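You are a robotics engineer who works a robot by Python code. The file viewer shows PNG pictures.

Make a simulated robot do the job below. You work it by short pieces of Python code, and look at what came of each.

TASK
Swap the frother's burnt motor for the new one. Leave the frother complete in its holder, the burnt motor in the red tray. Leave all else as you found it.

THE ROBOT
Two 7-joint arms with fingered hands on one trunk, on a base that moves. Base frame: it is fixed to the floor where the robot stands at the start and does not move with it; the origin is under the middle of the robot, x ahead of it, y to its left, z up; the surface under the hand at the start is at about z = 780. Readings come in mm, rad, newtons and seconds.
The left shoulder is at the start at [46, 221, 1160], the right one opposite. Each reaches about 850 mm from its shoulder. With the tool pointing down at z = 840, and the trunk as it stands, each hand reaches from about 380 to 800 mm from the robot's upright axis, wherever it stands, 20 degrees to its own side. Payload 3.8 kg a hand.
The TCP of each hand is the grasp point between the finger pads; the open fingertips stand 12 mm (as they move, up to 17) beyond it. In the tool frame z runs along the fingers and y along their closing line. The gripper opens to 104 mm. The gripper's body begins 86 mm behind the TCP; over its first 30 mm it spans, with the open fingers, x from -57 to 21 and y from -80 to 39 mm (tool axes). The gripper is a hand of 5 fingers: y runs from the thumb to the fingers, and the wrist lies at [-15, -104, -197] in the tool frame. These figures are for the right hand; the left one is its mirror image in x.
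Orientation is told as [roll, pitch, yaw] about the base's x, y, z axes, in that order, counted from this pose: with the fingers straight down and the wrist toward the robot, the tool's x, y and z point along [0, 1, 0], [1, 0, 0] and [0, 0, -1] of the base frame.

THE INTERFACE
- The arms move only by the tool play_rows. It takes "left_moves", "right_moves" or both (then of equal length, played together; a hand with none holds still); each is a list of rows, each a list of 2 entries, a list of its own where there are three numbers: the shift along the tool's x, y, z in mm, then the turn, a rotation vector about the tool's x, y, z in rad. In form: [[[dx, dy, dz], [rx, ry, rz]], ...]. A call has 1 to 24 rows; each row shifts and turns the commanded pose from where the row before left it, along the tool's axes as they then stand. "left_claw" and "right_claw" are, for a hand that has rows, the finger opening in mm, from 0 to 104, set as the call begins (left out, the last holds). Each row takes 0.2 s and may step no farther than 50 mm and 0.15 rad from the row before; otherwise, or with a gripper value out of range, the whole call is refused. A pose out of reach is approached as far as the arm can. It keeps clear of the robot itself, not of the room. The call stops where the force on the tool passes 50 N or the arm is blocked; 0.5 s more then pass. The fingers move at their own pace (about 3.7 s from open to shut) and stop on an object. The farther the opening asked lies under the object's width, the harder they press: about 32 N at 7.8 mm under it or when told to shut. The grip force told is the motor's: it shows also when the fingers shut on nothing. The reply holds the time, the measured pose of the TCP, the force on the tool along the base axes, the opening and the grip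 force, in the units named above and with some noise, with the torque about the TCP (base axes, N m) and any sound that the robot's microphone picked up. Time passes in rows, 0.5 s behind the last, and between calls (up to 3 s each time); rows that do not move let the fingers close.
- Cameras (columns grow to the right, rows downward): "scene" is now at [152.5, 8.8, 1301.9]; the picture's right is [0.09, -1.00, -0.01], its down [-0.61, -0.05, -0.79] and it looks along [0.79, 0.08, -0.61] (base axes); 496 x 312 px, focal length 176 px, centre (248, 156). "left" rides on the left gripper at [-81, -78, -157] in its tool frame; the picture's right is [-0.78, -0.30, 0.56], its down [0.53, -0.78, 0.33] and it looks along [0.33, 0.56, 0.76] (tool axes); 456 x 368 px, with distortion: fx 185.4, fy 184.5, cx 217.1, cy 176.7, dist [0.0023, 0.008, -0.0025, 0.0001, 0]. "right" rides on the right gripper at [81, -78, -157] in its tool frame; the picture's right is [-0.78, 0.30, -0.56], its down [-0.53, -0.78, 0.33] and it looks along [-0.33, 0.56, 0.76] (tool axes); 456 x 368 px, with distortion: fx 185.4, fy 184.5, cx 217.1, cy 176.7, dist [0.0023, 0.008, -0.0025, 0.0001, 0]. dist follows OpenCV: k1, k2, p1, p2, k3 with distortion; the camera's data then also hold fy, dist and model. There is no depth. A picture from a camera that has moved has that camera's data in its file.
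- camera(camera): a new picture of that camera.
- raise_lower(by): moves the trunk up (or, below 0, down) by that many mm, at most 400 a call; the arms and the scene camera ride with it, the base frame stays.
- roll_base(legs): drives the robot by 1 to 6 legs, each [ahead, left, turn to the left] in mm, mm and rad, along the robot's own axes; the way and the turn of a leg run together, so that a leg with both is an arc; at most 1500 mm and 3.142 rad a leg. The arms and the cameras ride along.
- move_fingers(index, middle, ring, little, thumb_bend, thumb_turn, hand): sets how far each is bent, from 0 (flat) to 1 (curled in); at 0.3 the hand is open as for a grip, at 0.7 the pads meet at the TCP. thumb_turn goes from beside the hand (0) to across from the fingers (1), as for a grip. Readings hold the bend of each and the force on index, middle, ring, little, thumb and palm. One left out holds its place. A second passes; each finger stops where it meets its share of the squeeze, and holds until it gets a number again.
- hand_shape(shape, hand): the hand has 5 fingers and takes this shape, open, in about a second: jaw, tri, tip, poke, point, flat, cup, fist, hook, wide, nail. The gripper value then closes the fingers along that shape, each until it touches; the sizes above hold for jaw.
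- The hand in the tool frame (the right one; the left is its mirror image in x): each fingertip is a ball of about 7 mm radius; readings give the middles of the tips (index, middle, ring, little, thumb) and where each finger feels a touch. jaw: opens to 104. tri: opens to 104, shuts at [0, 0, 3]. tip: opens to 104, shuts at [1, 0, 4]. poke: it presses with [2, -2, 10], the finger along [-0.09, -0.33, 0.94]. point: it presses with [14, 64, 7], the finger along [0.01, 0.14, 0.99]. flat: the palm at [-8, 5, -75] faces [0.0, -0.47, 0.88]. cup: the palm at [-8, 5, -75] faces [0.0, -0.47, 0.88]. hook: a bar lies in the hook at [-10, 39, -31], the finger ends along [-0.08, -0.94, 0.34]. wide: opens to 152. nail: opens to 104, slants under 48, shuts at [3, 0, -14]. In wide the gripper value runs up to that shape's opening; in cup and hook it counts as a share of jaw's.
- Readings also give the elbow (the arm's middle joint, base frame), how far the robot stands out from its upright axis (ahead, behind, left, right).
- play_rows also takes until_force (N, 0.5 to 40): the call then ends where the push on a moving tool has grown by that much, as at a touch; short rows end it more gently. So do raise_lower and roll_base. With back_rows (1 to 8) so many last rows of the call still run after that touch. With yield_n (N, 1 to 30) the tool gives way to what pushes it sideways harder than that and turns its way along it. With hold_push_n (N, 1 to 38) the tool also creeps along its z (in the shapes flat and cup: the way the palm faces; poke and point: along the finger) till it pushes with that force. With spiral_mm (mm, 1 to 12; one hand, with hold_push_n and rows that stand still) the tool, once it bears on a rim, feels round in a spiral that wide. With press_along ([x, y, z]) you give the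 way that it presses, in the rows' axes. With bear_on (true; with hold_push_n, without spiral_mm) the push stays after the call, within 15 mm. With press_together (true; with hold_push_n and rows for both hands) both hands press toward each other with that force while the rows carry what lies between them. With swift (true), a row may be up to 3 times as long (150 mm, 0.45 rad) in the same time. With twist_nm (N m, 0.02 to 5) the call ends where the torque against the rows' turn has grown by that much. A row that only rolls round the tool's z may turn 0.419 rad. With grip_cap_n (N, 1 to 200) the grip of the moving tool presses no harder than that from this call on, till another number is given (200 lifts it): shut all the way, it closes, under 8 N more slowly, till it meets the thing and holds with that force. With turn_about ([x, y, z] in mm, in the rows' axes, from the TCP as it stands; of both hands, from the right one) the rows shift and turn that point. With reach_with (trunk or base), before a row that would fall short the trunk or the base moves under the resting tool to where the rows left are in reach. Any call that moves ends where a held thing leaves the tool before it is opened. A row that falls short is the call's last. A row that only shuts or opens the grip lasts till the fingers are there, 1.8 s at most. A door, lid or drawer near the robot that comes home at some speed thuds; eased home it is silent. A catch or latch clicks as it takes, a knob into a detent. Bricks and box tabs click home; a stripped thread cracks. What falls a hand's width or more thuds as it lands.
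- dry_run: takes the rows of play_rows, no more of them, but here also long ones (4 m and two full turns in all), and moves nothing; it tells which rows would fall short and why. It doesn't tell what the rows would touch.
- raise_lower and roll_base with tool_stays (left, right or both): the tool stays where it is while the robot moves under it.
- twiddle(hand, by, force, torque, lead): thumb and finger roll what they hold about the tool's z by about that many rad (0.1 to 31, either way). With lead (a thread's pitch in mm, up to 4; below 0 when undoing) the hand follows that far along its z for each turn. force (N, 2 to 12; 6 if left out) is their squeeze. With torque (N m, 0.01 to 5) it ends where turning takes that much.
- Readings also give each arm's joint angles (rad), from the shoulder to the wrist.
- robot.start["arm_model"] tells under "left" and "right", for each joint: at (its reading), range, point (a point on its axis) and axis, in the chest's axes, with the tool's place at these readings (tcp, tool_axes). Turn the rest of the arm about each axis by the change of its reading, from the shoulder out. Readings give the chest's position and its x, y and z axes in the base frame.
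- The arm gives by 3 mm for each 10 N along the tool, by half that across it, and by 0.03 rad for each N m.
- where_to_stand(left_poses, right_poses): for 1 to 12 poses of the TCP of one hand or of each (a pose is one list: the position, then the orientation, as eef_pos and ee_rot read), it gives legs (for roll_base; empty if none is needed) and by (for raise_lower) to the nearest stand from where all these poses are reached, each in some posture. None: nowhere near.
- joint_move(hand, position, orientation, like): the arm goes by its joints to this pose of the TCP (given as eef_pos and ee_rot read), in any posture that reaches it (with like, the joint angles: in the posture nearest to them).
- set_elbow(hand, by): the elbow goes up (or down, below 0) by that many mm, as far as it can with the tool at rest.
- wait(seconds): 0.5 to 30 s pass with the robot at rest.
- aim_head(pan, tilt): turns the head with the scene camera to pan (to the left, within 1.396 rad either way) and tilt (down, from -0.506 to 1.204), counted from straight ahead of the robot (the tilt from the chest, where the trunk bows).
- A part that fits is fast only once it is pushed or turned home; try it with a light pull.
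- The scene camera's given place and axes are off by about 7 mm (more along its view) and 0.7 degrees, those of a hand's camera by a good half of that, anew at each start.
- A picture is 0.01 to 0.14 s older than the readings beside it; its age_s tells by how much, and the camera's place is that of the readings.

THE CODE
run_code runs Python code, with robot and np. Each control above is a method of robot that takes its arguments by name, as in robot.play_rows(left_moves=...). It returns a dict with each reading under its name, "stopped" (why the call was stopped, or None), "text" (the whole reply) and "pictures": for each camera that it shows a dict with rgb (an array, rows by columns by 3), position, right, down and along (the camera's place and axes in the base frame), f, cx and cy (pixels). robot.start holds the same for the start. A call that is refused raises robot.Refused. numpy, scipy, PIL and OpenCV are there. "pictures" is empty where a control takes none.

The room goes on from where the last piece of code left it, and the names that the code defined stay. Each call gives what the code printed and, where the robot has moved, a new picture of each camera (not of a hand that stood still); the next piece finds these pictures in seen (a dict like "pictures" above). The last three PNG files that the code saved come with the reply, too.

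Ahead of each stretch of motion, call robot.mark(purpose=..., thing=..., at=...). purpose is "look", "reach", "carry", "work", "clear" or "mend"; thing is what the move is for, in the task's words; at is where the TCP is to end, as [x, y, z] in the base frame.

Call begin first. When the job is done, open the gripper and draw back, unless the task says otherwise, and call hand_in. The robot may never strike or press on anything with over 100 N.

Request:
begin()

```text
The code runs in /workdir/runs/start0.
time_s: 0.0
left_eef_pos: [485.1, 208.9, 1157.1]
left_ee_rot: [0.0, 0.004, -0.001]
left_contact_force: [0.0, 0.0, 0.0]
left_wrist_torque: [-0.04, -0.03, 0.02]
left_width: 103.7
left_gripper_force: 0.0
left_shape: jaw
left_bend: [0.3, 0.3, 0.3, 0.3, 0.3, 0.97]
left_finger forces: [0.1, 0.0, 0.1, 0.1, 0.0, 0.0]
left_fingertips: [[-6.4, 57.8, 3.4], [11.4, 59.4, 4.5], [28.6, 59.5, -0.3], [43.3, 57.1, -19.2], [1.1, -59.0, 2.7]]
left_joint angles: [1.363, 0.763, -0.525, 1.995, 1.03, -2.011, 0.747]
left_elbow: [263.9, 413.7, 1111.5]
right_eef_pos: [471.2, -195.6, 1062.5]
right_ee_rot: [0.0, 0.001, 0.002]
right_contact_force: [0.0, -0.1, -0.2]
right_wrist_torque: [0.04, 0.03, -0.03]
right_width: 103.8
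right_gripper_force: 0.1
right_shape: jaw
right_bend: [0.3, 0.3, 0.3, 0.3, 0.3, 0.97]
right_finger forces: [0.0, 0.1, 0.1, 0.0, 0.0, 0.0]
right_fingertips: [[5.6, 58.5, 3.1], [-10.6, 58.6, 4.4], [-28.5, 58.6, -0.8], [-43.3, 57.5, -19.1], [-0.1, -58.5, 1.4]]
right_joint angles: [0.932, 0.648, -0.346, 2.204, 0.744, -2.007, 0.688]
right_elbow: [239.4, -389.9, 1013.4]
trunk travel left (down, up): [-237.0, 219.0]
robot x, y, heading: [-2.8, -2.9, 0.001]
stands out: [561.0, 316.0, 492.0, 465.0]
chest position: [7.4, 0.3, 1165.9]
chest axes: [[0.9919, 0.0, -0.1271], [0.0, 1.0, 0.0], [0.1271, 0.0, 0.9919]]
head pan, tilt: [0.091, 0.534]
at 0 s; pictures: scene, right, left
```

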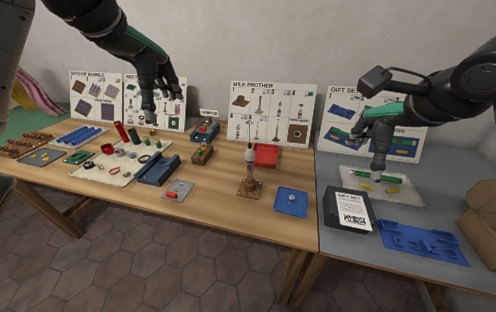

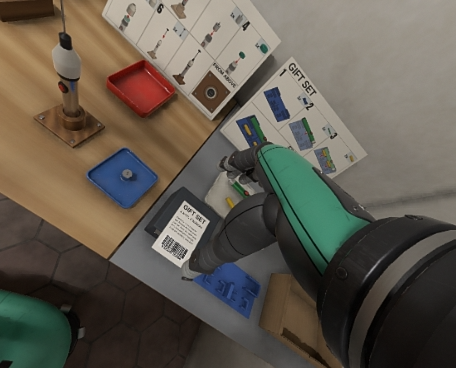

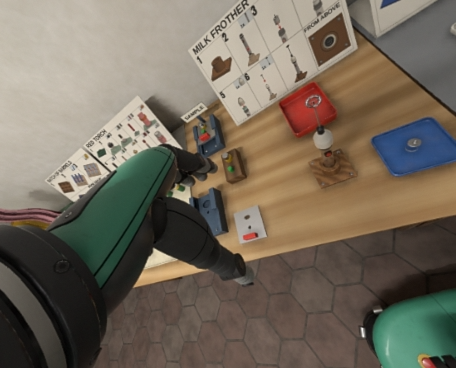

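```python
from PIL import Image
import cv2, os, json
print(robot.start.keys())
P=robot.start['pictures']
for k,v in P.items():
    print(k,{a:(b if a!='rgb' else b.shape) for a,b in v.items()})
def crop(p,box,s,name):
    im=Image.fromarray(p['rgb']).crop(box); im=im.resize((int(im.width*s),int(im.height*s)),Image.BICUBIC); im.save(name)
crop(P['scene'],(215,70,335,230),7,'a.png')
crop(P['right'],(10,0,290,220),4,'b.png')
crop(P['left'],(180,0,456,200),4,'c.png')
print(robot.start['arm_model'])
```

```text
dict_keys(['stopped', 'text', 'time_s', 'left_eef_pos', 'left_ee_rot', 'left_contact_force', 'left_wrist_torque', 'left_width', 'left_gripper_force', 'left_shape', 'left_bend', 'left_finger forces', 'left_fingertips', 'left_joint angles', 'left_elbow', 'right_eef_pos', 'right_ee_rot', 'right_contact_force', 'right_wrist_torque', 'right_width', 'right_gripper_force', 'right_shape', 'right_bend', 'right_finger forces', 'right_fingertips', 'right_joint angles', 'right_elbow', 'trunk travel left (down, up)', 'robot x, y, heading', 'stands out', 'chest position', 'chest axes', 'head pan, tilt', 'pictures', 'arm_model'])
scene {'position': array([ 152.5,    8.8, 1301.9]), 'right': array([ 0.0895, -0.9959, -0.0115]), 'down': array([-0.6123, -0.0459, -0.7893]), 'along': array([ 0.7856,  0.0776, -0.6139]), 'f': 175.5, 'cx': 248.0, 'cy': 156.0, 'age_s': 0.086, 'rgb': (312, 496, 3)}
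right {'position': array([ 392. , -114.9, 1217.7]), 'right': array([ 0.2967, -0.776 ,  0.5567]), 'down': array([-0.7768, -0.5352, -0.3319]), 'along': array([ 0.5555, -0.3339, -0.7615]), 'f': 185.4, 'cx': 217.1, 'cy': 176.7, 'fy': 184.5, 'dist': array([ 0.0023,  0.008 , -0.0025,  0.0001,  0.    ]), 'model': 'radial', 'age_s': 0.074, 'rgb': (368, 456, 3)}
left {'position': array([ 406.5,  130. , 1315.8]), 'right': array([-0.296 , -0.7763, -0.5566]), 'down': array([-0.7775,  0.5343, -0.3317]), 'along': array([ 0.5549,  0.3346, -0.7617]), 'f': 185.4, 'cx': 217.1, 'cy': 176.7, 'fy': 184.5, 'dist': array([ 0.0023,  0.008 , -0.0025,  0.0001,  0.    ]), 'model': 'radial', 'age_s': 0.087, 'rgb': (368, 456, 3)}
{'left': {'at': [1.3631, 0.76253, -0.52465, 1.99543, 1.02887, -2.0101, 0.74718], 'range': [[-1.15192, 2.96706], [-0.40143, 2.56563], [-2.56563, 2.56563], [0.03491, 2.51327], [-2.86234, 2.86234], [-2.00713, 2.00713], [-3.00197, 3.00197]], 'point': [[39.7, 152.1, 0.2], [39.7, 221.1, 0.2], [101.7, 281.6, -12.8], [261.6, 412.1, -20.3], [305.8, 361.8, 65.8], [345.8, 224.7, 237.1], [384.2, 224.7, 197.7]], 'axis': [[0.0, -1.0, 0.0], [0.2059, 0.0, 0.9786], [-0.7075, -0.6908, 0.1489], [0.4819, -0.6258, -0.6133], [-0.1794, 0.6147, -0.7681], [-0.4862, -0.7342, -0.4739], [-0.6978, -0.0003, 0.7163]], 'slides': [False, False, False, False, False, False, False], 'tcp': [474.3, 209.8, 54.6], 'tool_axes': [[-0.0008, 1.0, -0.0003], [0.992, 0.0008, 0.1262], [0.1262, -0.0002, -0.992]]}, 'right': {'at': [0.93131, 0.64664, -0.34592, 2.20365, 0.74334, -2.00765, 0.68696], 'range': [[-1.15192, 2.96706], [-0.40143, 2.56563], [-2.56563, 2.56563], [0.03491, 2.51327], [-2.86234, 2.86234], [-2.00713, 2.00713], [-3.00197, 3.00197]], 'point': [[39.7, -152.1, 0.2], [39.7, -221.1, 0.2], [95.8, -273.9, -41.5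], [248.2, -389.1, -120.1], [297.7, -338.4, -37.3], [343.7, -210.2, 139.4], [382.1, -210.2, 100.0]], 'axis': [[0.0, -1.0, 0.0], [-0.5966, 0.0, -0.8025], [0.6405, -0.6025, -0.4762], [-0.2526, -0.7508, 0.6104], [0.206, 0.5746, 0.7921], [0.4539, -0.7732, 0.4429], [0.6984, 0.0, -0.7157]], 'slides': [False, False, False, False, False, False, False], 'tcp': [472.3, -195.2, -43.0], 'tool_axes': [[-0.0001, 1.0, 0.0], [0.9919, 0.0001, 0.127], [0.127, 0.0, -0.9919]]}}
at 0 s; pictures: a.png, b.png, c.png
```

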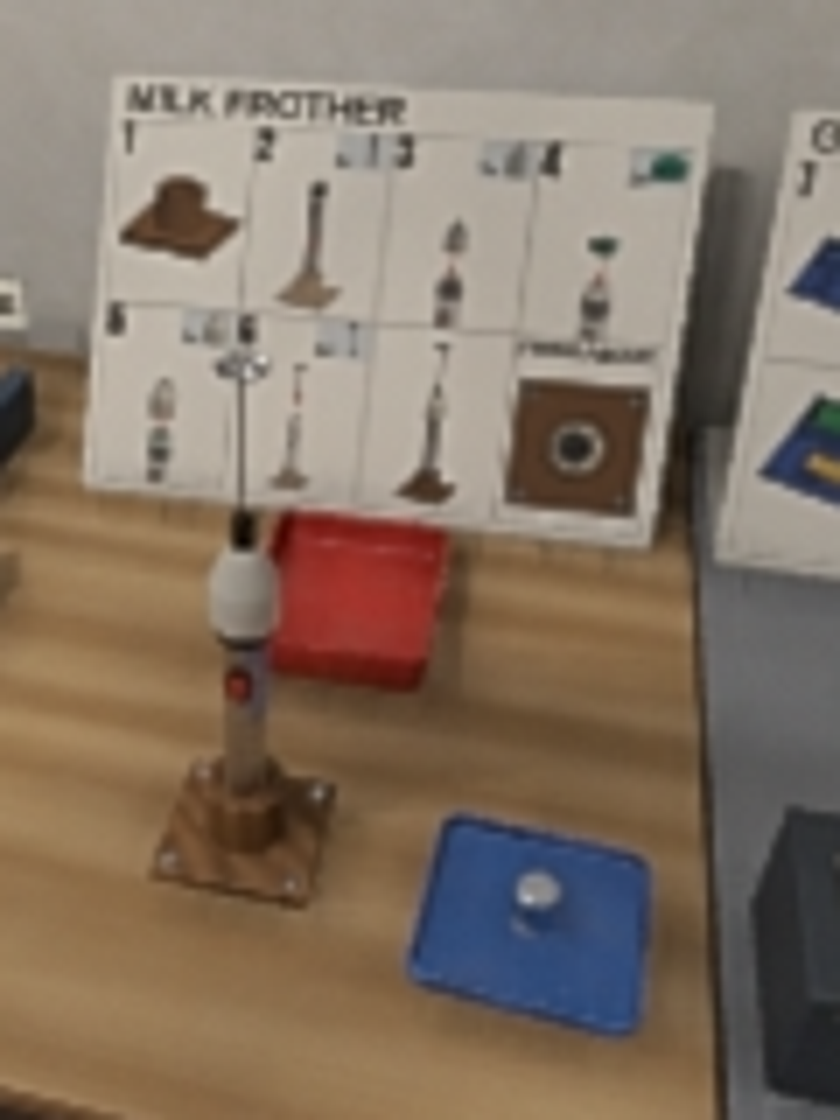

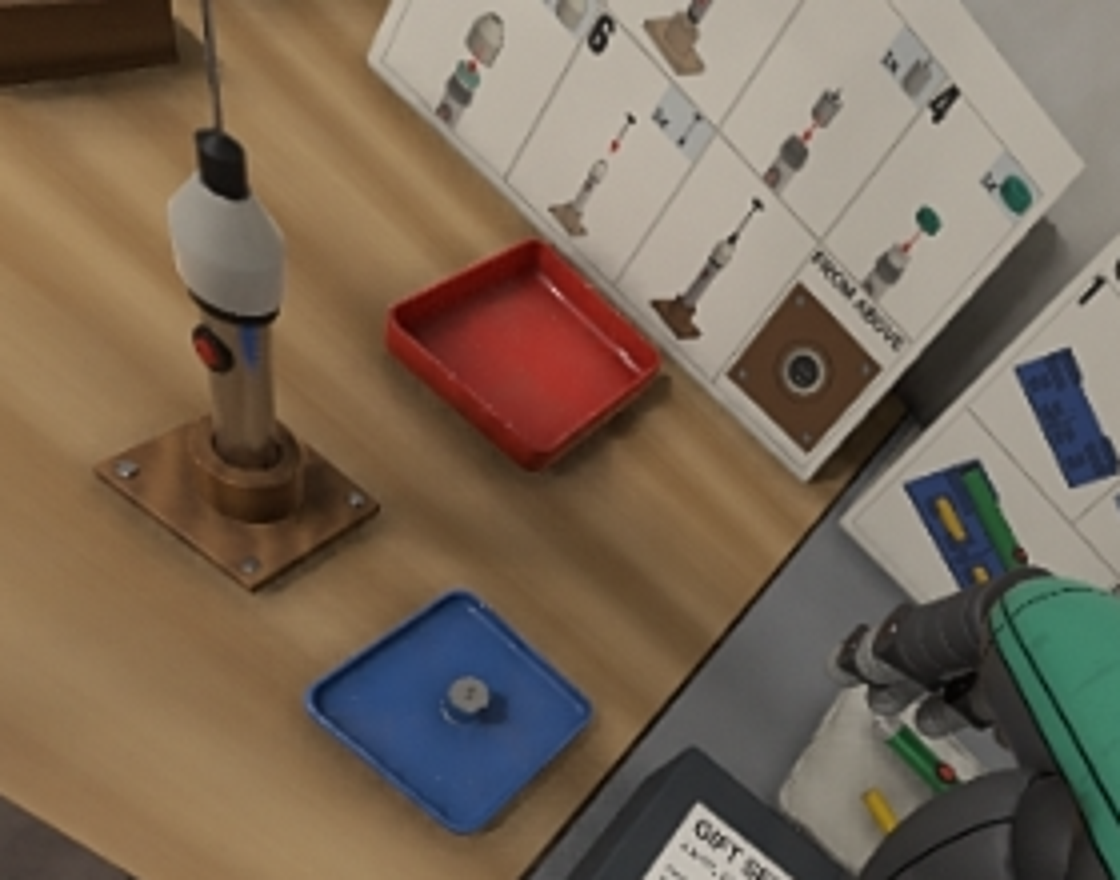

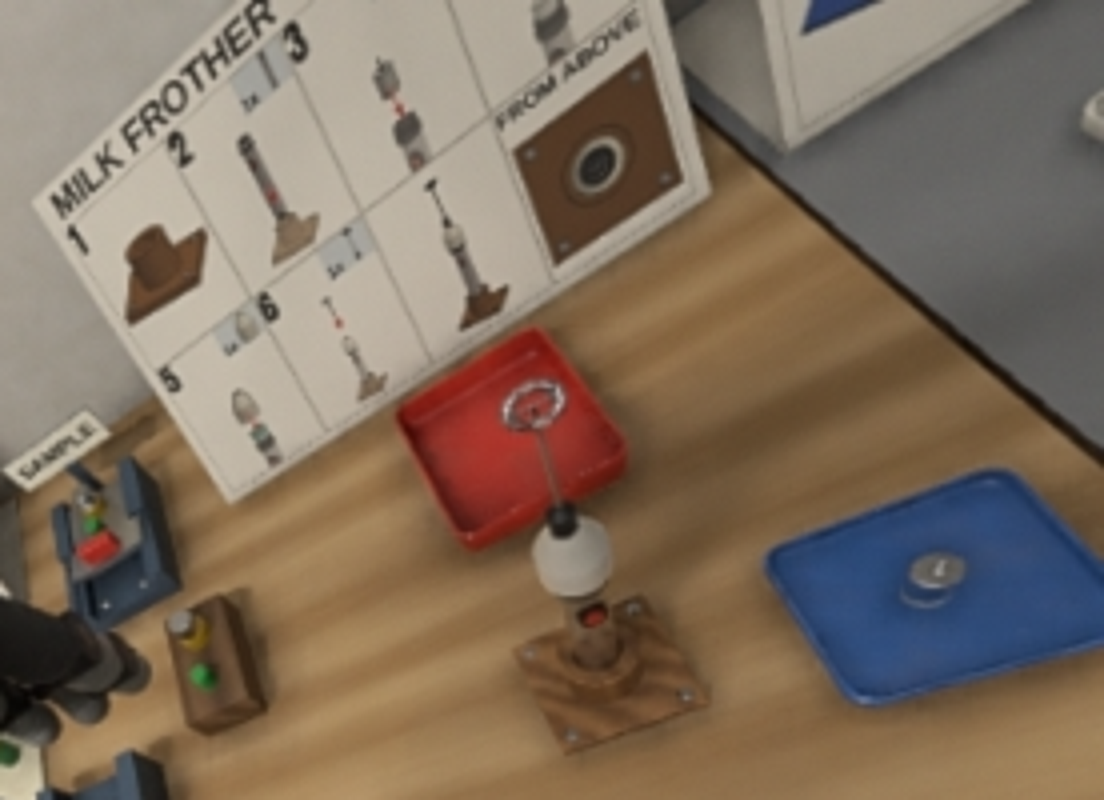

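```python
from scipy.spatial.transform import Rotation as Rot
def getpic(cam):
    r=robot.camera(camera=cam)
    return r['pictures'][cam]
def avg(cam,n=6):
    ps=[getpic(cam) for _ in range(n)]
    p=dict(ps[-1]); p['rgb']=np.clip(np.mean([q['rgb'].astype(float) for q in ps],0),0,255).astype(np.uint8)
    for k in ['position','right','down','along']:
        p[k]=np.mean([q[k] for q in ps],0)
    return p
def K(p): return np.array([[p['f'],0,p['cx']],[0,p.get('fy',p['f']),p['cy']],[0,0,1.]])
def D(p): return np.array(p.get('dist',np.zeros(5)),float)
def RC(p): return np.stack([p['right'],p['down'],p['along']],1)
def ray(p,uv):
    n=cv2.undistortPoints(np.array([[uv]],float),K(p),D(p))[0,0]
    d=RC(p)@np.array([n[0],n[1],1]); return np.array(p['position'],float),d/np.linalg.norm(d)
def onz(p,uv,z):
    o,d=ray(p,uv); return o+d*(z-o[2])/d[2]
def proj(p,X):
    X=np.atleast_2d(np.array(X,float)); c=(X-p['position'])@RC(p)
    return cv2.projectPoints(c,np.zeros(3),np.zeros(3),K(p),D(p))[0][:,0]
def tri(obs):
    A=np.zeros((3,3));b=np.zeros(3);rs=[ray(p,uv) for p,uv in obs]
    for o,d in rs:
        M=np.eye(3)-np.outer(d,d);A+=M;b+=M@o
    X=np.linalg.solve(A,b)
    return X.round(1),[round(float(np.linalg.norm(np.cross(X-o,d))),1) for o,d in rs]
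def crop(p,box,s,name,gam=1.0):
    a=p['rgb']
    if gam!=1: a=(255*(a/255.)**gam).astype(np.uint8)
    im=Image.fromarray(a).crop(box); im=im.resize((int(im.width*s),int(im.height*s)),Image.LANCZOS); im.save(name); return im
S0=avg('scene');R0=avg('right');L0=avg('left')
r=robot.camera(camera='scene'); print(r['text'])
crop(R0,(20,0,120,150),7,'a.png')
crop(R0,(90,0,280,130),6,'b.png')
crop(L0,(295,80,456,195),7,'c.png')
```

```text
taken
at 0 s; pictures: a.png, b.png, c.png
```

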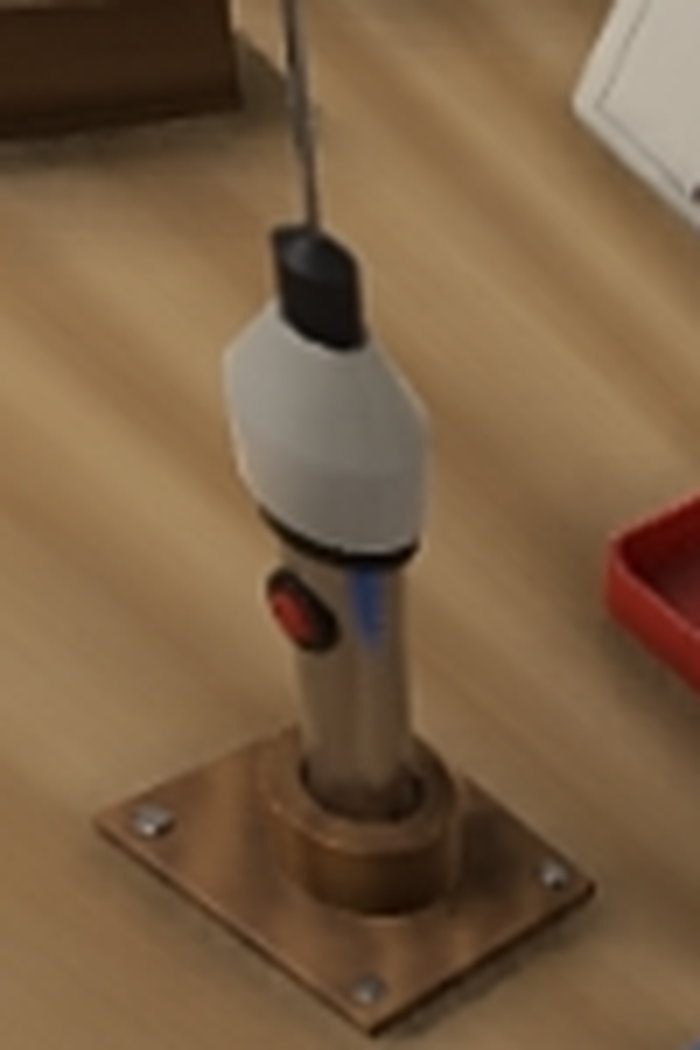

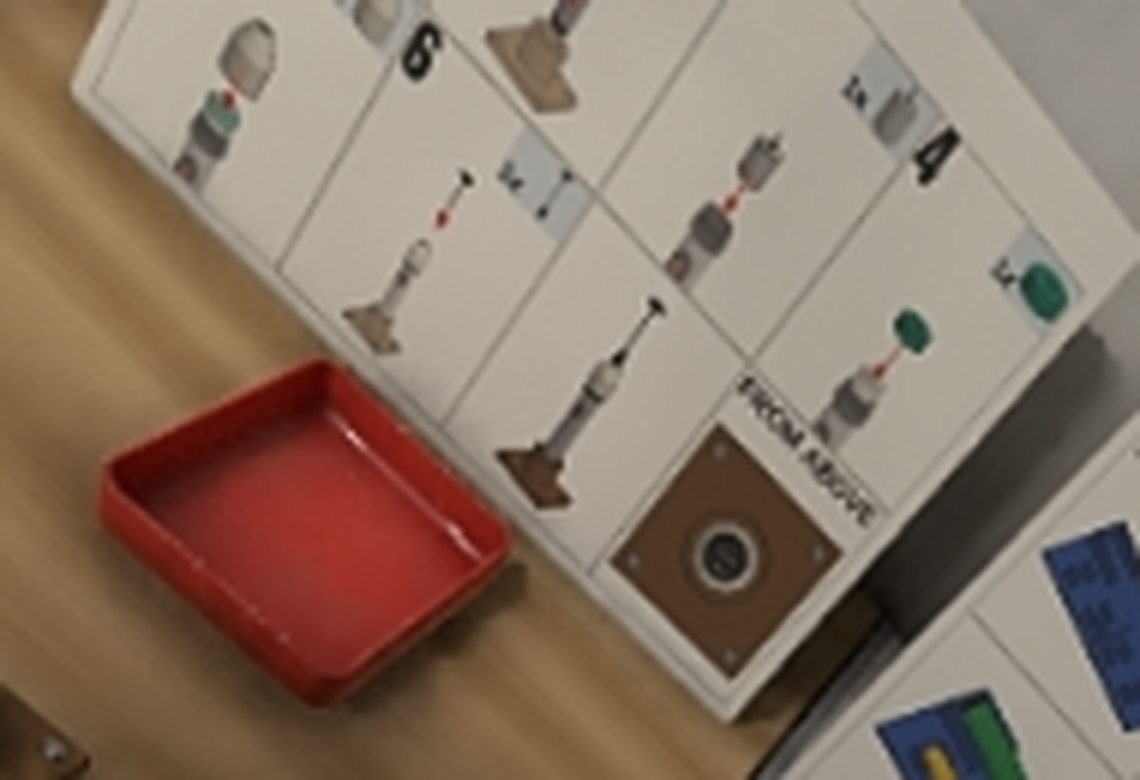

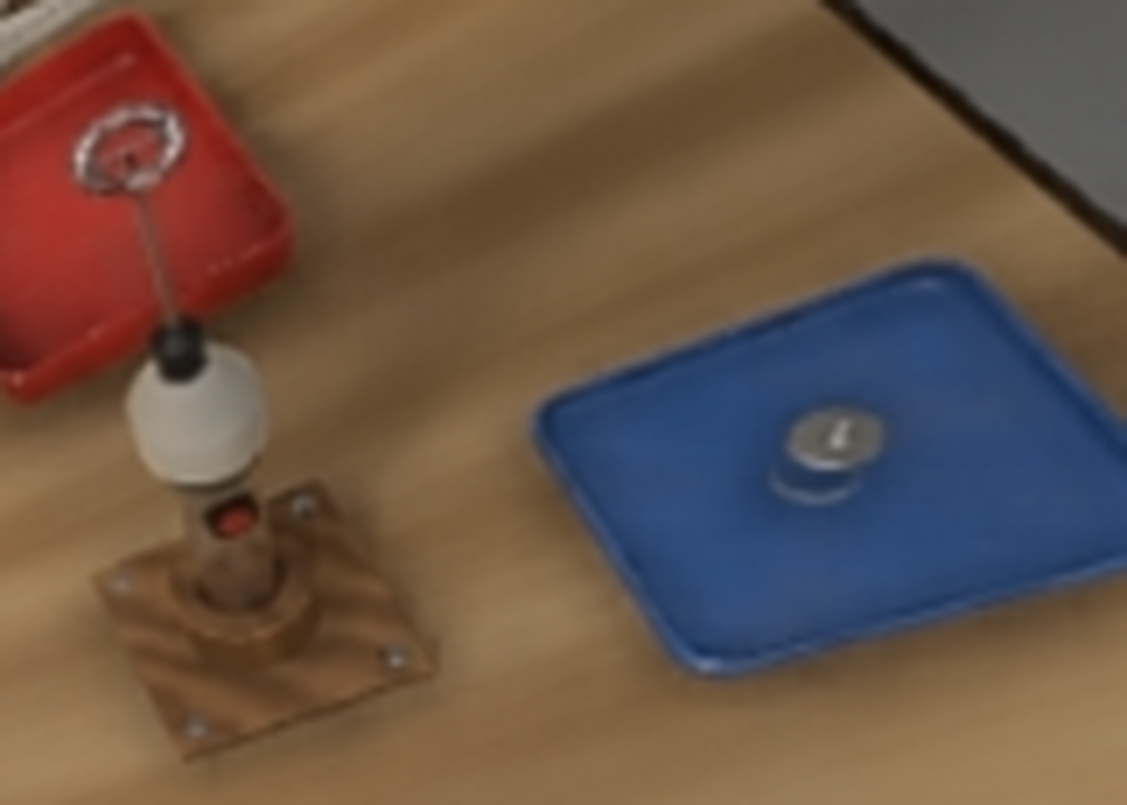

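```python
def cp(box,s): return lambda x,y:(box[0]+x/s-0.5,box[1]+y/s-0.5)
ra=cp((20,0),7); rb=cp((90,0),6); lc=cp((295,80),7); sa=cp((215,70),7); r4=cp((10,0),4); l4=cp((180,0),4)
print('screw NL',tri([(R0,ra(150,820)),(L0,lc(195,728)),(S0,sa(168,860))]),tri([(R0,ra(150,820)),(L0,lc(195,728))]))
print('screw NR',tri([(R0,ra(367,988)),(L0,lc(395,657)),(S0,sa(291,885))]),tri([(R0,ra(367,988)),(L0,lc(395,657))]))
print('screw FR',tri([(R0,ra(553,873)),(L0,lc(303,505)),(S0,sa(319,792))]),tri([(R0,ra(553,873)),(L0,lc(303,505))]))
print('hub top',tri([(R0,ra(315,250)),(L0,lc(177,340)),(S0,sa(243,517))]),tri([(R0,ra(315,250)),(L0,lc(177,340))]))
print('whisk',tri([(L0,lc(129,150)),(S0,sa(242,366))]))
print('motor top',tri([(R0,r4(468,694)),(L0,lc(836,438)),(S0,sa(538,888))]),tri([(R0,r4(468,694)),(L0,lc(836,438))]))
for n,a,b in [('blue FL',r4(462,592),lc(532,415)),('blue FR',r4(593,712),lc(950,258)),('blue NL',r4(307,698),lc(705,675))]:
    print(n,tri([(R0,a),(L0,b)]))
print('blue NR',onz(R0,r4(463,830),788))
for n,a,b in [('red FL',rb(322,360),l4(398,410)),('red FR',rb(510,535),l4(540,328)),('red NR',rb(322,685),l4(627,447)),('red NL',rb(102,472),l4(468,538))]:
    print(n,tri([(R0,a),(L0,b)]))
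cBL=tri([(R0,rb(72,90)),(L0,l4(230,500)),(S0,sa(85,488))]);cBR=tri([(R0,rb(730,722)),(L0,l4(710,195)),(S0,sa(652,548))])
cTL=tri([(L0,l4(32,203)),(S0,sa(115,75))]);cTR=tri([(R0,r4(1083,165)),(S0,sa(713,103))])
print(cBL,cBR,cTL,cTR)
def rect(p,o,u,v,W,H):
    a,b=np.meshgrid(np.linspace(0,1,W),np.linspace(0,1,H))
    X=o+a.reshape(-1,1)*u+b.reshape(-1,1)*v
    uv=proj(p,X).reshape(H,W,2).astype(np.float32)
    return cv2.remap(p['rgb'],uv[...,0],uv[...,1],cv2.INTER_LANCZOS4)
o=cTL[0];u=cTR[0]-cTL[0];v=cBL[0]-cTL[0]
Image.fromarray(rect(R0,o,u,v,1200,900)).save('a.png');Image.fromarray(rect(L0,o,u,v,1200,900)).save('b.png')
Image.fromarray(rect(S0,np.array([1050,400,780.]),np.array([0,-700,0.]),np.array([-600,0,0.]),1050,900)).save('c.png')
```

```text
screw NL (array([579.2,  88.6, 794.6]), [1.2, 1.5, 0.3]) (array([579.3,  88.8, 793.7]), [1.4, 1.4])
screw NR (array([567.7,  24. , 795.1]), [1.4, 1.7, 1.6]) (array([567.8,  24.8, 794.9]), [1.4, 1.4])
screw FR (array([632.2,  12.5, 797.2]), [0.8, 1.9, 2.2]) (array([632.7,  13.6, 795.9]), [0.8, 0.8])
hub top (array([604.4,  50.3, 993.3]), [2.9, 3.4, 4.6]) (array([606.4,  51.5, 987.1]), [0.6, 0.6])
whisk (array([ 601.3,   51.3, 1071.7]), [3.2, 3.2])
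motor top (array([557. , -95.5, 817.8]), [2.3, 2.1, 4.1]) (array([557. , -93.3, 818.3]), [0.6, 0.6])
blue FL (array([619.7, -56.7, 793.7]), [0.6, 0.6])
blue FR (array([ 593.6, -153.7,  802.6]), [0.0, 0.0])
blue NL (array([520. , -34. , 796.2]), [3.0, 3.0])
blue NR [ 502.37472475 -129.76859407  788.        ]
red FL (array([875.2,  45.8, 817.5]), [2.2, 2.2])
red FR (array([852. , -62.1, 824. ]), [0.7, 0.7])
red NR (array([721.6, -43. , 815.2]), [4.0, 4.0])
red NL (array([737. ,  64.4, 816. ]), [1.4, 1.4])
(array([940.7, 201.8, 791.4]), [2.7, 0.9, 2.2]) (array([ 882.7, -208.2,  796.1]), [3.4, 4.3, 7.6]) (array([1048.8,  180. , 1064.7]), [4.8, 4.8]) (array([ 953.5, -209.4, 1073.1]), [7.5, 7.5])
at 0 s; pictures: a.png, b.png, c.png
```

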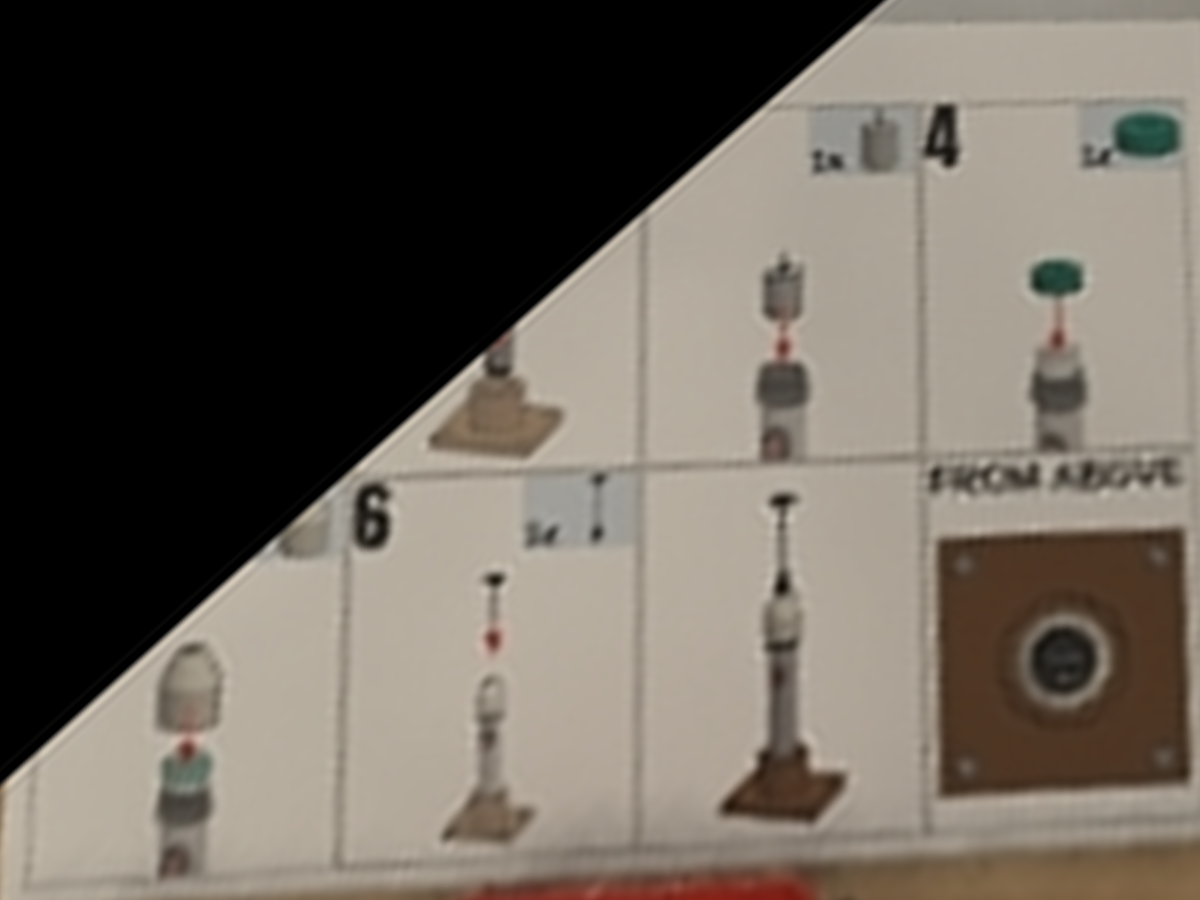

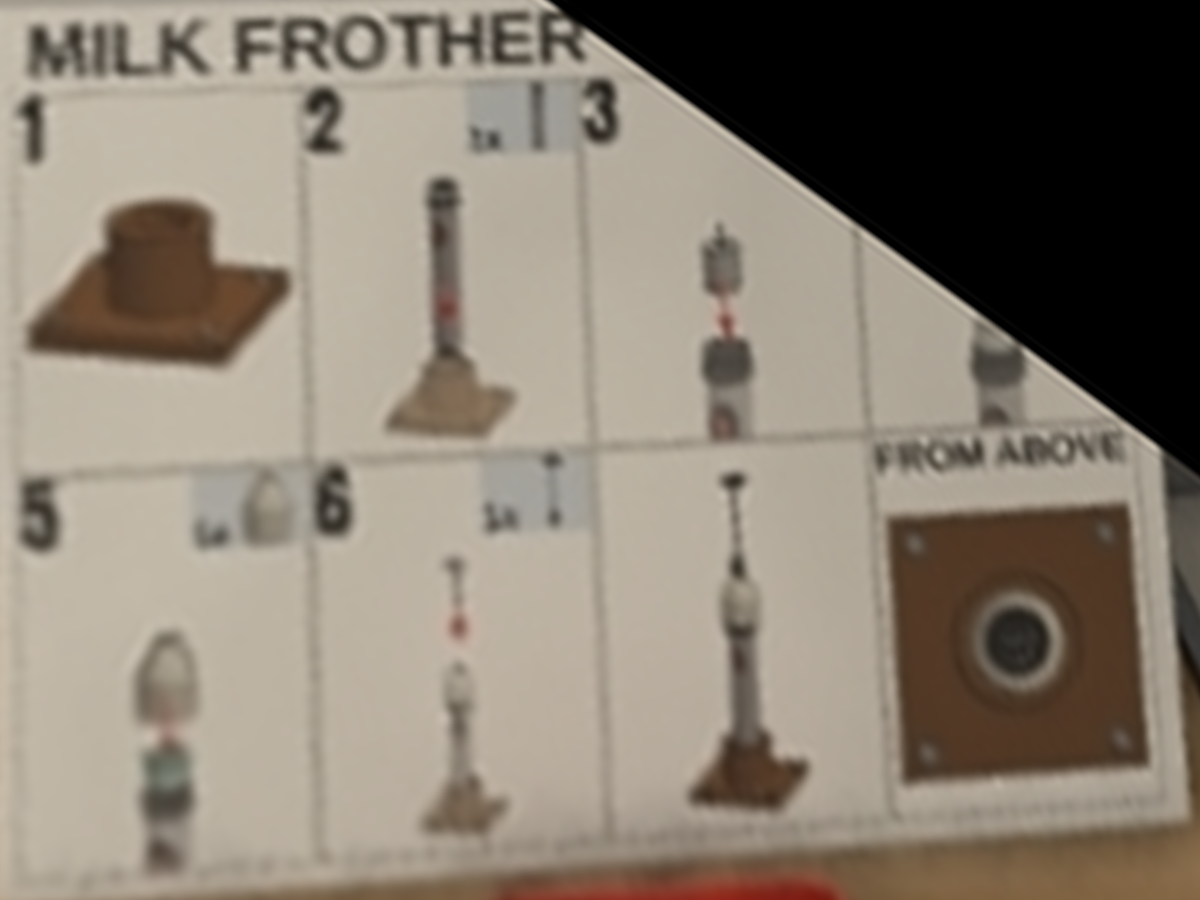

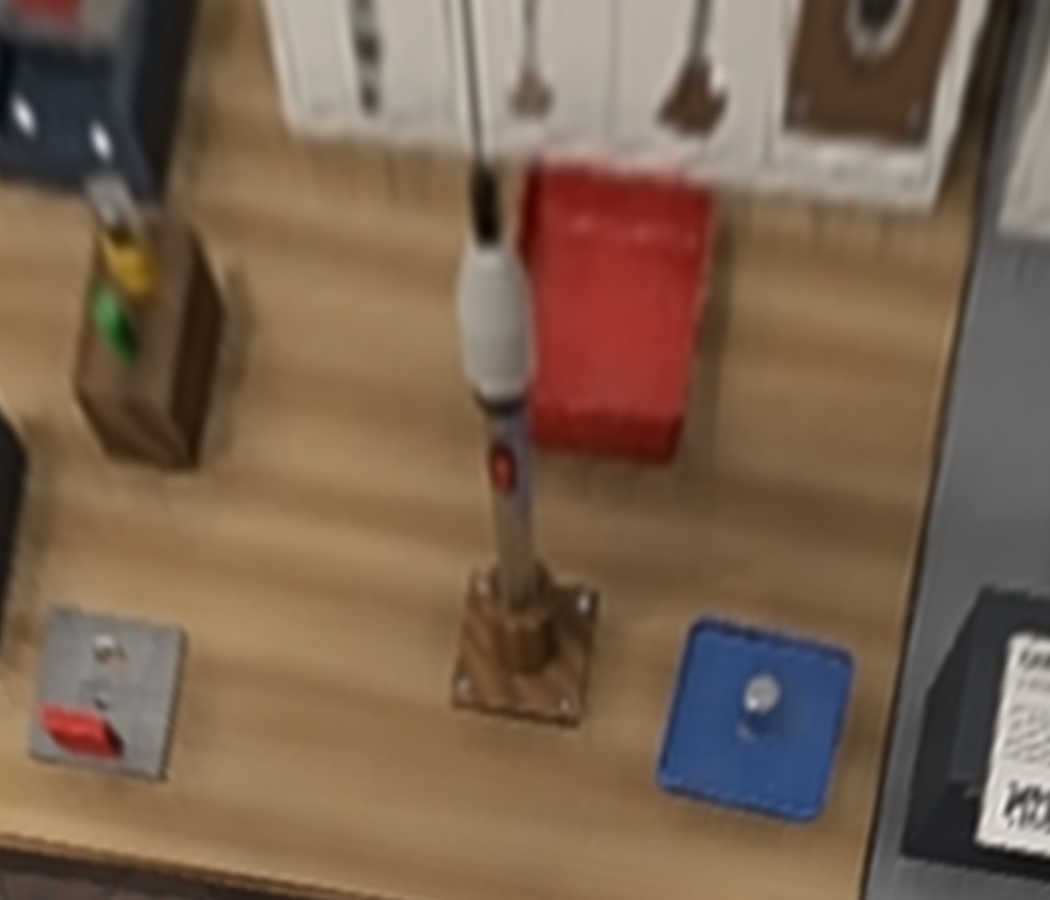

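```python
from PIL import ImageDraw
def side(p,ax,z0,z1,w=50,s=3,gam=0.8,grid=True):
    ax=np.array(ax,float); d=ax-p['position'][:2]; d/=np.linalg.norm(d); rt=np.array([d[1],-d[0],0])
    o=np.array([ax[0],ax[1],z1])-rt*w
    a=rect(p,o,rt*2*w,np.array([0,0,z0-z1*1.]),int(2*w*s)+1,int((z1-z0)*s)+1)
    im=Image.fromarray((255*(a/255.)**gam).astype(np.uint8)); dr=ImageDraw.Draw(im)
    if grid:
        for z in range(int(np.ceil(z0/10)*10),int(z1),10):
            y=(z1-z)*s; dr.line([(0,y),(8,y)],fill='yellow'); dr.text((10,y-5),str(z),fill='yellow')
            for x in range(-int(w//10)*10,int(w)+1,10): dr.ellipse([(w+x)*s-1,y-1,(w+x)*s+1,y+1],fill='cyan' if x else 'lime')
    return im
def hcat(ims,name):
    W=sum(i.width for i in ims);H=max(i.height for i in ims);o=Image.new('RGB',(W,H));x=0
    for i in ims:o.paste(i,(x,0));x+=i.width
    o.save(name)
AX=np.array([606,51.3])
hcat([side(p,AX,760,1100,50,3.5) for p in (R0,L0,S0)],'a.png')
hcat([side(p,(557,-93.3),750,860,30,7) for p in (R0,L0,S0)],'b.png')
```

```text
at 0 s; pictures: a.png, b.png
```

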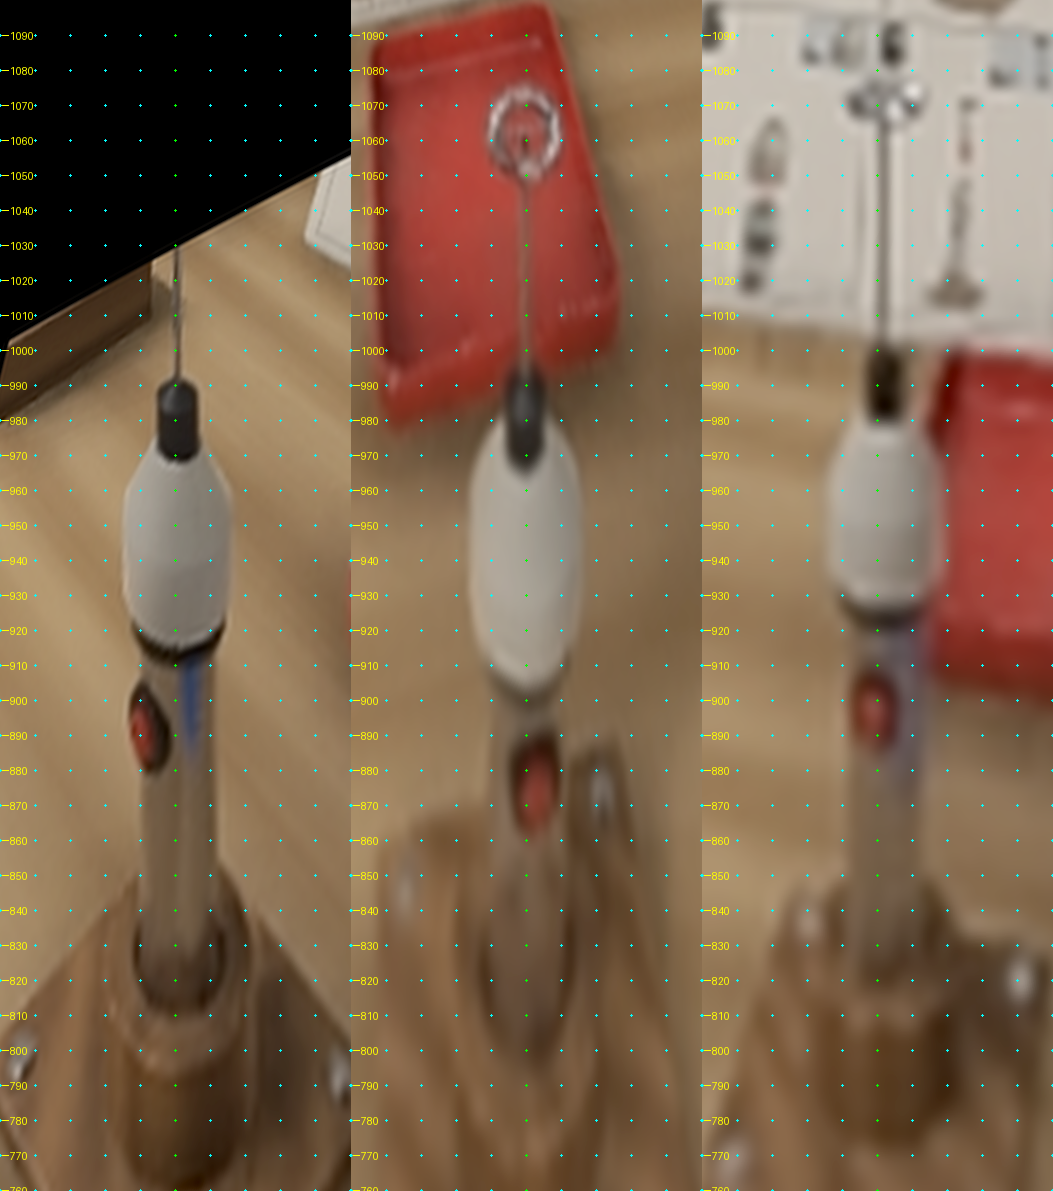

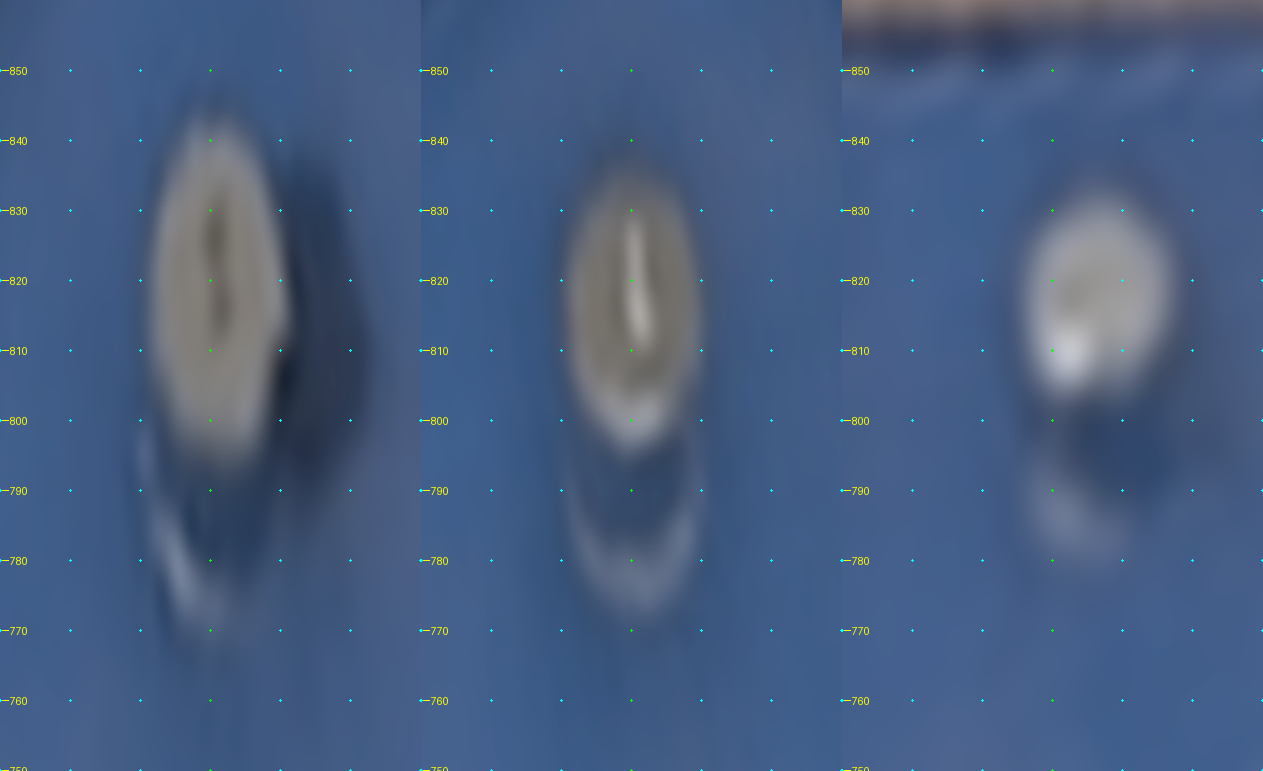

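```python
R0M=np.array([[0,1,0],[1,0,0],[0,0,-1.]]).T
def RM(rpy): return Rot.from_euler('xyz',rpy).as_matrix()@R0M
def RPY(M): return Rot.from_matrix(M@R0M.T).as_euler('xyz')
d2=np.deg2rad
ST=dict(robot.start)
def upd(r):
    ST.update({k:v for k,v in r.items() if k!='pictures'}); return r
def pose(h): return np.array(ST[h+'_eef_pos'],float),RM(ST[h+'_ee_rot'])
def torows(p,M,poses):
    rows=[]
    for q,N in poses:
        rows.append([(M.T@(q-p)).tolist(),Rot.from_matrix(M.T@N).as_rotvec().tolist()]); p,M=q,N
    return rows
def show(r,hs=('left','right')):
    print('t',r.get('time_s'),'stopped:',r['stopped'])
    for h in hs:
        print(h,*[f"{k}={r.get(h+'_'+k)}" for k in ['eef_pos','ee_rot','contact_force','wrist_torque','width','gripper_force','finger forces']])
    for l in r['text'].split('\n'):
        if not l.startswith(('left_','right_','time_s','trunk','robot x','stands','chest','head pan')): print('  |',l)
for a in (0,15,30):
    print(a,robot.where_to_stand(left_poses=[[606,51,872,-np.pi/2,0,d2(a)]])['text'])
for yaw in (30,45,60):
    y=d2(yaw)
    print(yaw,robot.where_to_stand(left_poses=[[606,51,872,-np.pi/2,0,d2(10)]]*7,right_poses=[[606,51,982,d2(35),0,y],[606,51,1030,d2(35),0,y],[720,-170,805,d2(35),0,y],[606,51,940,0,0,y],[606,51,1010,0,0,y],[790,0,812,0,0,y],[557,-93,810,0,0,y]])['text'])
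robot.mark(purpose='reach',thing="frother's handle and whisk",at=[606,51,872])
r=upd(robot.hand_shape(shape='tri',hand='left'));r=upd(robot.hand_shape(shape='tip',hand='right'));print(r['text'])
```

```text
0 legs: []
by: -100.0
15 legs: []
by: -100.0
30 legs: []
by: 0.0
30 legs: [[150.0, 0.0, 0.0]]
by: -100.0
45 legs: [[150.0, 0.0, 0.0]]
by: -100.0
60 legs: [[75.0, 0.0, 0.0], [0.0, 0.0, 0.262]]
by: -200.0
time_s: 1.8
left_eef_pos: [485.0, 208.9, 1157.2]
left_ee_rot: [0.0, 0.004, -0.001]
left_contact_force: [0.2, -0.6, 0.5]
left_wrist_torque: [0.01, 0.0, -0.02]
left_width: 102.3
left_gripper_force: 0.0
left_shape: tri
left_bend: [0.31, 0.3, 0.95, 0.96, 0.3, 0.97]
left_finger forces: [0.0, 0.0, 0.1, 0.0, 0.1, 0.0]
left_fingertips: [[-7.9, 58.5, 2.5], [8.8, 58.7, 4.3], [24.5, -6.9, -53.8], [37.1, -8.1, -61.0], [0.1, -60.2, 1.4]]
left_joint angles: [1.363, 0.763, -0.525, 1.995, 1.03, -2.011, 0.747]
left_elbow: [263.9, 413.7, 1111.5]
right_eef_pos: [471.1, -195.6, 1062.6]
right_ee_rot: [0.0, 0.001, 0.002]
right_contact_force: [-0.9, -0.6, 0.2]
right_wrist_torque: [-0.01, 0.02, 0.02]
right_width: 103.2
right_gripper_force: 0.1
right_shape: tip
right_bend: [0.31, 0.9, 0.92, 0.92, 0.3, 0.97]
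right_finger forces: [0.0, 0.1, 0.0, 0.1, 0.0, 0.0]
right_fingertips: [[1.4, 57.8, 2.5], [-9.0, -3.2, -42.4], [-24.9, -6.6, -50.0], [-36.2, -9.6, -54.4], [-0.1, -58.5, 1.4]]
right_joint angles: [0.932, 0.648, -0.346, 2.204, 0.744, -2.007, 0.688]
right_elbow: [239.4, -389.9, 1013.4]
trunk travel left (down, up): [-237.0, 219.0]
robot x, y, heading: [-2.8, -2.9, 0.001]
stands out: [561.0, 316.0, 492.0, 465.0]
chest position: [7.3, 0.3, 1165.9]
chest axes: [[0.9919, 0.0, -0.1271], [0.0, 1.0, 0.0], [0.1271, 0.0, 0.9919]]
head pan, tilt: [0.091, 0.534]
at 2 s; pictures: scene
```

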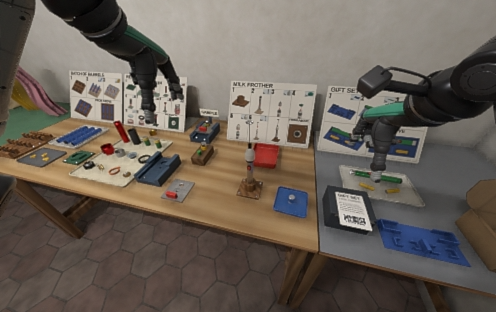

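```python
from scipy.optimize import least_squares, minimize
AM=robot.start['arm_model']
def fk(h,q):
    m=AM[h];R=np.eye(3);t=np.zeros(3);pts=[]
    for i in range(7):
        p=np.array(m['point'][i]);a=np.array(m['axis'][i]);pts.append(R@p+t)
        Ri=cv2.Rodrigues(a/np.linalg.norm(a)*(q[i]-m['at'][i]))[0]
        t=R@(p-Ri@p)+t;R=R@Ri
    return R@np.array(m['tcp'])+t,R@np.array(m['tool_axes']).T,np.array(pts)
CP=np.array(ST['chest position']);CA=np.array(ST['chest axes']).T
def ik(h,p,M,cp=CP,ca=CA,q0=None):
    m=AM[h];lo,hi=np.array(m['range']).T
    pc=ca.T@(np.array(p)-cp);Mc=ca.T@M
    def f(q):
        t,R,_=fk(h,q)
        return np.r_[(t-pc),200*Rot.from_matrix(R.T@Mc).as_rotvec(),1.0*((q-(lo+hi)/2)/((hi-lo)/2))**3]
    s=least_squares(f,np.clip(m['at'] if q0 is None else q0,lo+.01,hi-.01),bounds=(lo,hi),max_nfev=60)
    e=f(s.x);pts=fk(h,s.x)[2]@ca.T+cp
    return s.x,np.linalg.norm(e[:6]),pts
LP=[[606,51,872,-np.pi/2,0,d2(a)] for a in (0,15)]
def RPs(y): return [[606,51,982,d2(35),0,y],[606,51,1030,d2(35),0,y],[700,-170,805,d2(35),0,y],[606,51,940,0,0,y],[606,51,1010,0,0,y],[775,-5,812,0,0,y],[557,-93,810,0,0,y]]
np.set_printoptions(suppress=True,precision=2,linewidth=160)
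for dx,dz in [(0,0),(0,-100),(100,-50)]:
    print('stand',dx,dz)
    c=CP+[dx,0,dz]
    for p in LP:
        q,e,pts=ik('left',p[:3],RM(p[3:]),c);print(' L',np.array(p),q,round(e,1),pts[3].round())
    for p in RPs(d2(45)):
        q,e,pts=ik('right',p[:3],RM(p[3:]),c);print(' R',np.array(p),q,round(e,1),pts[3].round())
crop(S0,(0,0,496,312),2.5,'a.png',0.8);crop(R0,(0,0,456,368),2.5,'b.png',0.7)
```

```text
stand 0 0
 L [606.    51.   872.    -1.57   0.     0.  ] [ 0.49  0.21 -0.21  1.18  1.89 -0.82 -0.08] 0.0 [177. 277. 904.]
 L [606.    51.   872.    -1.57   0.     0.26] [ 0.77  0.7  -1.15  1.43  0.98  0.32  1.52] 0.0 [202. 389. 976.]
 R [606.    51.   982.     0.61   0.     0.79] [ 1.4   0.21 -1.    0.89  1.7  -1.21 -0.1 ] 0.0 [ 329. -258. 1091.]
 R [ 606.     51.   1030.      0.61    0.      0.79] [ 1.49  0.22 -1.01  0.89  1.73 -1.26 -0.04] 0.0 [ 334. -259. 1116.]
 R [ 700.   -170.    805.      0.61    0.      0.79] [ 1.32  0.22 -0.77  0.19  1.67 -1.18 -0.88] 56.5 [ 324. -265. 1075.]
 R [606.    51.   940.     0.     0.     0.79] [ 1.32  0.25 -1.08  1.29  1.03 -1.18  0.11] 0.0 [ 321. -267. 1068.]
 R [ 606.     51.   1010.      0.      0.      0.79] [ 1.5   0.26 -1.13  1.28  1.17 -1.24  0.15] 0.0 [ 333. -270. 1116.]
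 R [775.    -5.   812.     0.     0.     0.79] [ 1.36 -0.14 -0.69  0.19  1.01 -0.69 -0.71] 54.0 [ 325. -162. 1088.]
 R [557.   -93.   810.     0.     0.     0.79] [ 0.87  0.63 -0.89  1.6   0.98 -1.04 -0.09] 0.0 [ 230. -373.  989.]
stand 0 -100
 L [606.    51.   872.    -1.57   0.     0.  ] [ 0.54  0.37 -0.31  1.48  1.79 -0.69  0.31] 0.0 [182. 319. 820.]
 L [606.    51.   872.    -1.57   0.     0.26] [ 0.63  0.7  -0.76  1.69  1.25 -0.04  1.16] 0.0 [179. 395. 865.]
 R [606.    51.   982.     0.61   0.     0.79] [ 1.59  0.2  -1.02  0.85  1.77 -1.32 -0.  ] 0.0 [ 338. -254. 1045.]
 R [ 606.     51.   1030.      0.61    0.      0.79] [ 1.69  0.16 -1.02  0.77  1.81 -1.37  0.01] 0.0 [ 339. -244. 1076.]
 R [ 700.   -170.    805.      0.61    0.      0.79] [ 1.46  0.23 -0.67  0.19  1.55 -1.34 -0.76] 41.6 [ 333. -269. 1017.]
 R [606.    51.   940.     0.     0.     0.79] [ 1.52  0.23 -1.06  1.26  1.15 -1.31  0.13] 0.0 [ 335. -262. 1024.]
 R [ 606.     51.   1010.      0.      0.      0.79] [ 1.72  0.22 -1.14  1.17  1.33 -1.34  0.13] 0.0 [ 337. -258. 1081.]
 R [775.    -5.   812.     0.     0.     0.79] [ 1.52 -0.14 -0.69  0.19  1.02 -0.86 -0.64] 40.8 [ 333. -162. 1032.]
 R [557.   -93.   810.     0.     0.     0.79] [ 1.03  0.67 -0.86  1.71  1.08 -1.22 -0.  ] 0.0 [ 250. -384.  926.]
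stand 100 -50
 L [606.    51.   872.    -1.57   0.     0.  ] [ 0.15  0.4  -0.22  1.78  1.8  -0.65  0.22] 0.0 [183. 330. 841.]
 L [606.    51.   872.    -1.57   0.     0.26] [ 0.19  0.73 -0.57  1.95  1.07  0.01  1.13] 0.0 [186. 404. 885.]
 R [606.    51.   982.     0.61   0.     0.79] [ 1.25  0.43 -0.88  1.54  1.55 -1.27  0.31] 0.0 [ 402. -323. 1009.]
 R [ 606.     51.   1030.      0.61    0.      0.79] [ 1.4   0.46 -0.95  1.51  1.67 -1.27  0.36] 0.0 [ 413. -328. 1048.]
 R [ 700.   -170.    805.      0.61    0.      0.79] [ 1.15  0.48 -0.78  0.75  1.73 -1.38 -0.59] 0.0 [ 387. -337.  990.]
 R [606.    51.   940.     0.     0.     0.79] [ 1.44  0.46 -1.21  1.77  1.1  -1.27  0.47] 0.0 [ 415. -325. 1052.]
 R [ 606.     51.   1010.      0.      0.      0.79] [ 1.65  0.45 -1.25  1.73  1.28 -1.3   0.48] 0.0 [ 422. -323. 1108.]
 R [775.    -5.   812.     0.     0.     0.79] [ 1.3   0.17 -1.05  0.85  1.14 -0.99 -0.26] 0.0 [ 421. -245. 1010.]
 R [557.   -93.   810.     0.     0.     0.79] [ 0.77  0.87 -0.86  2.09  0.94 -1.13  0.19] 0.0 [ 287. -429.  958.]
at 2 s; pictures: a.png, b.png
```

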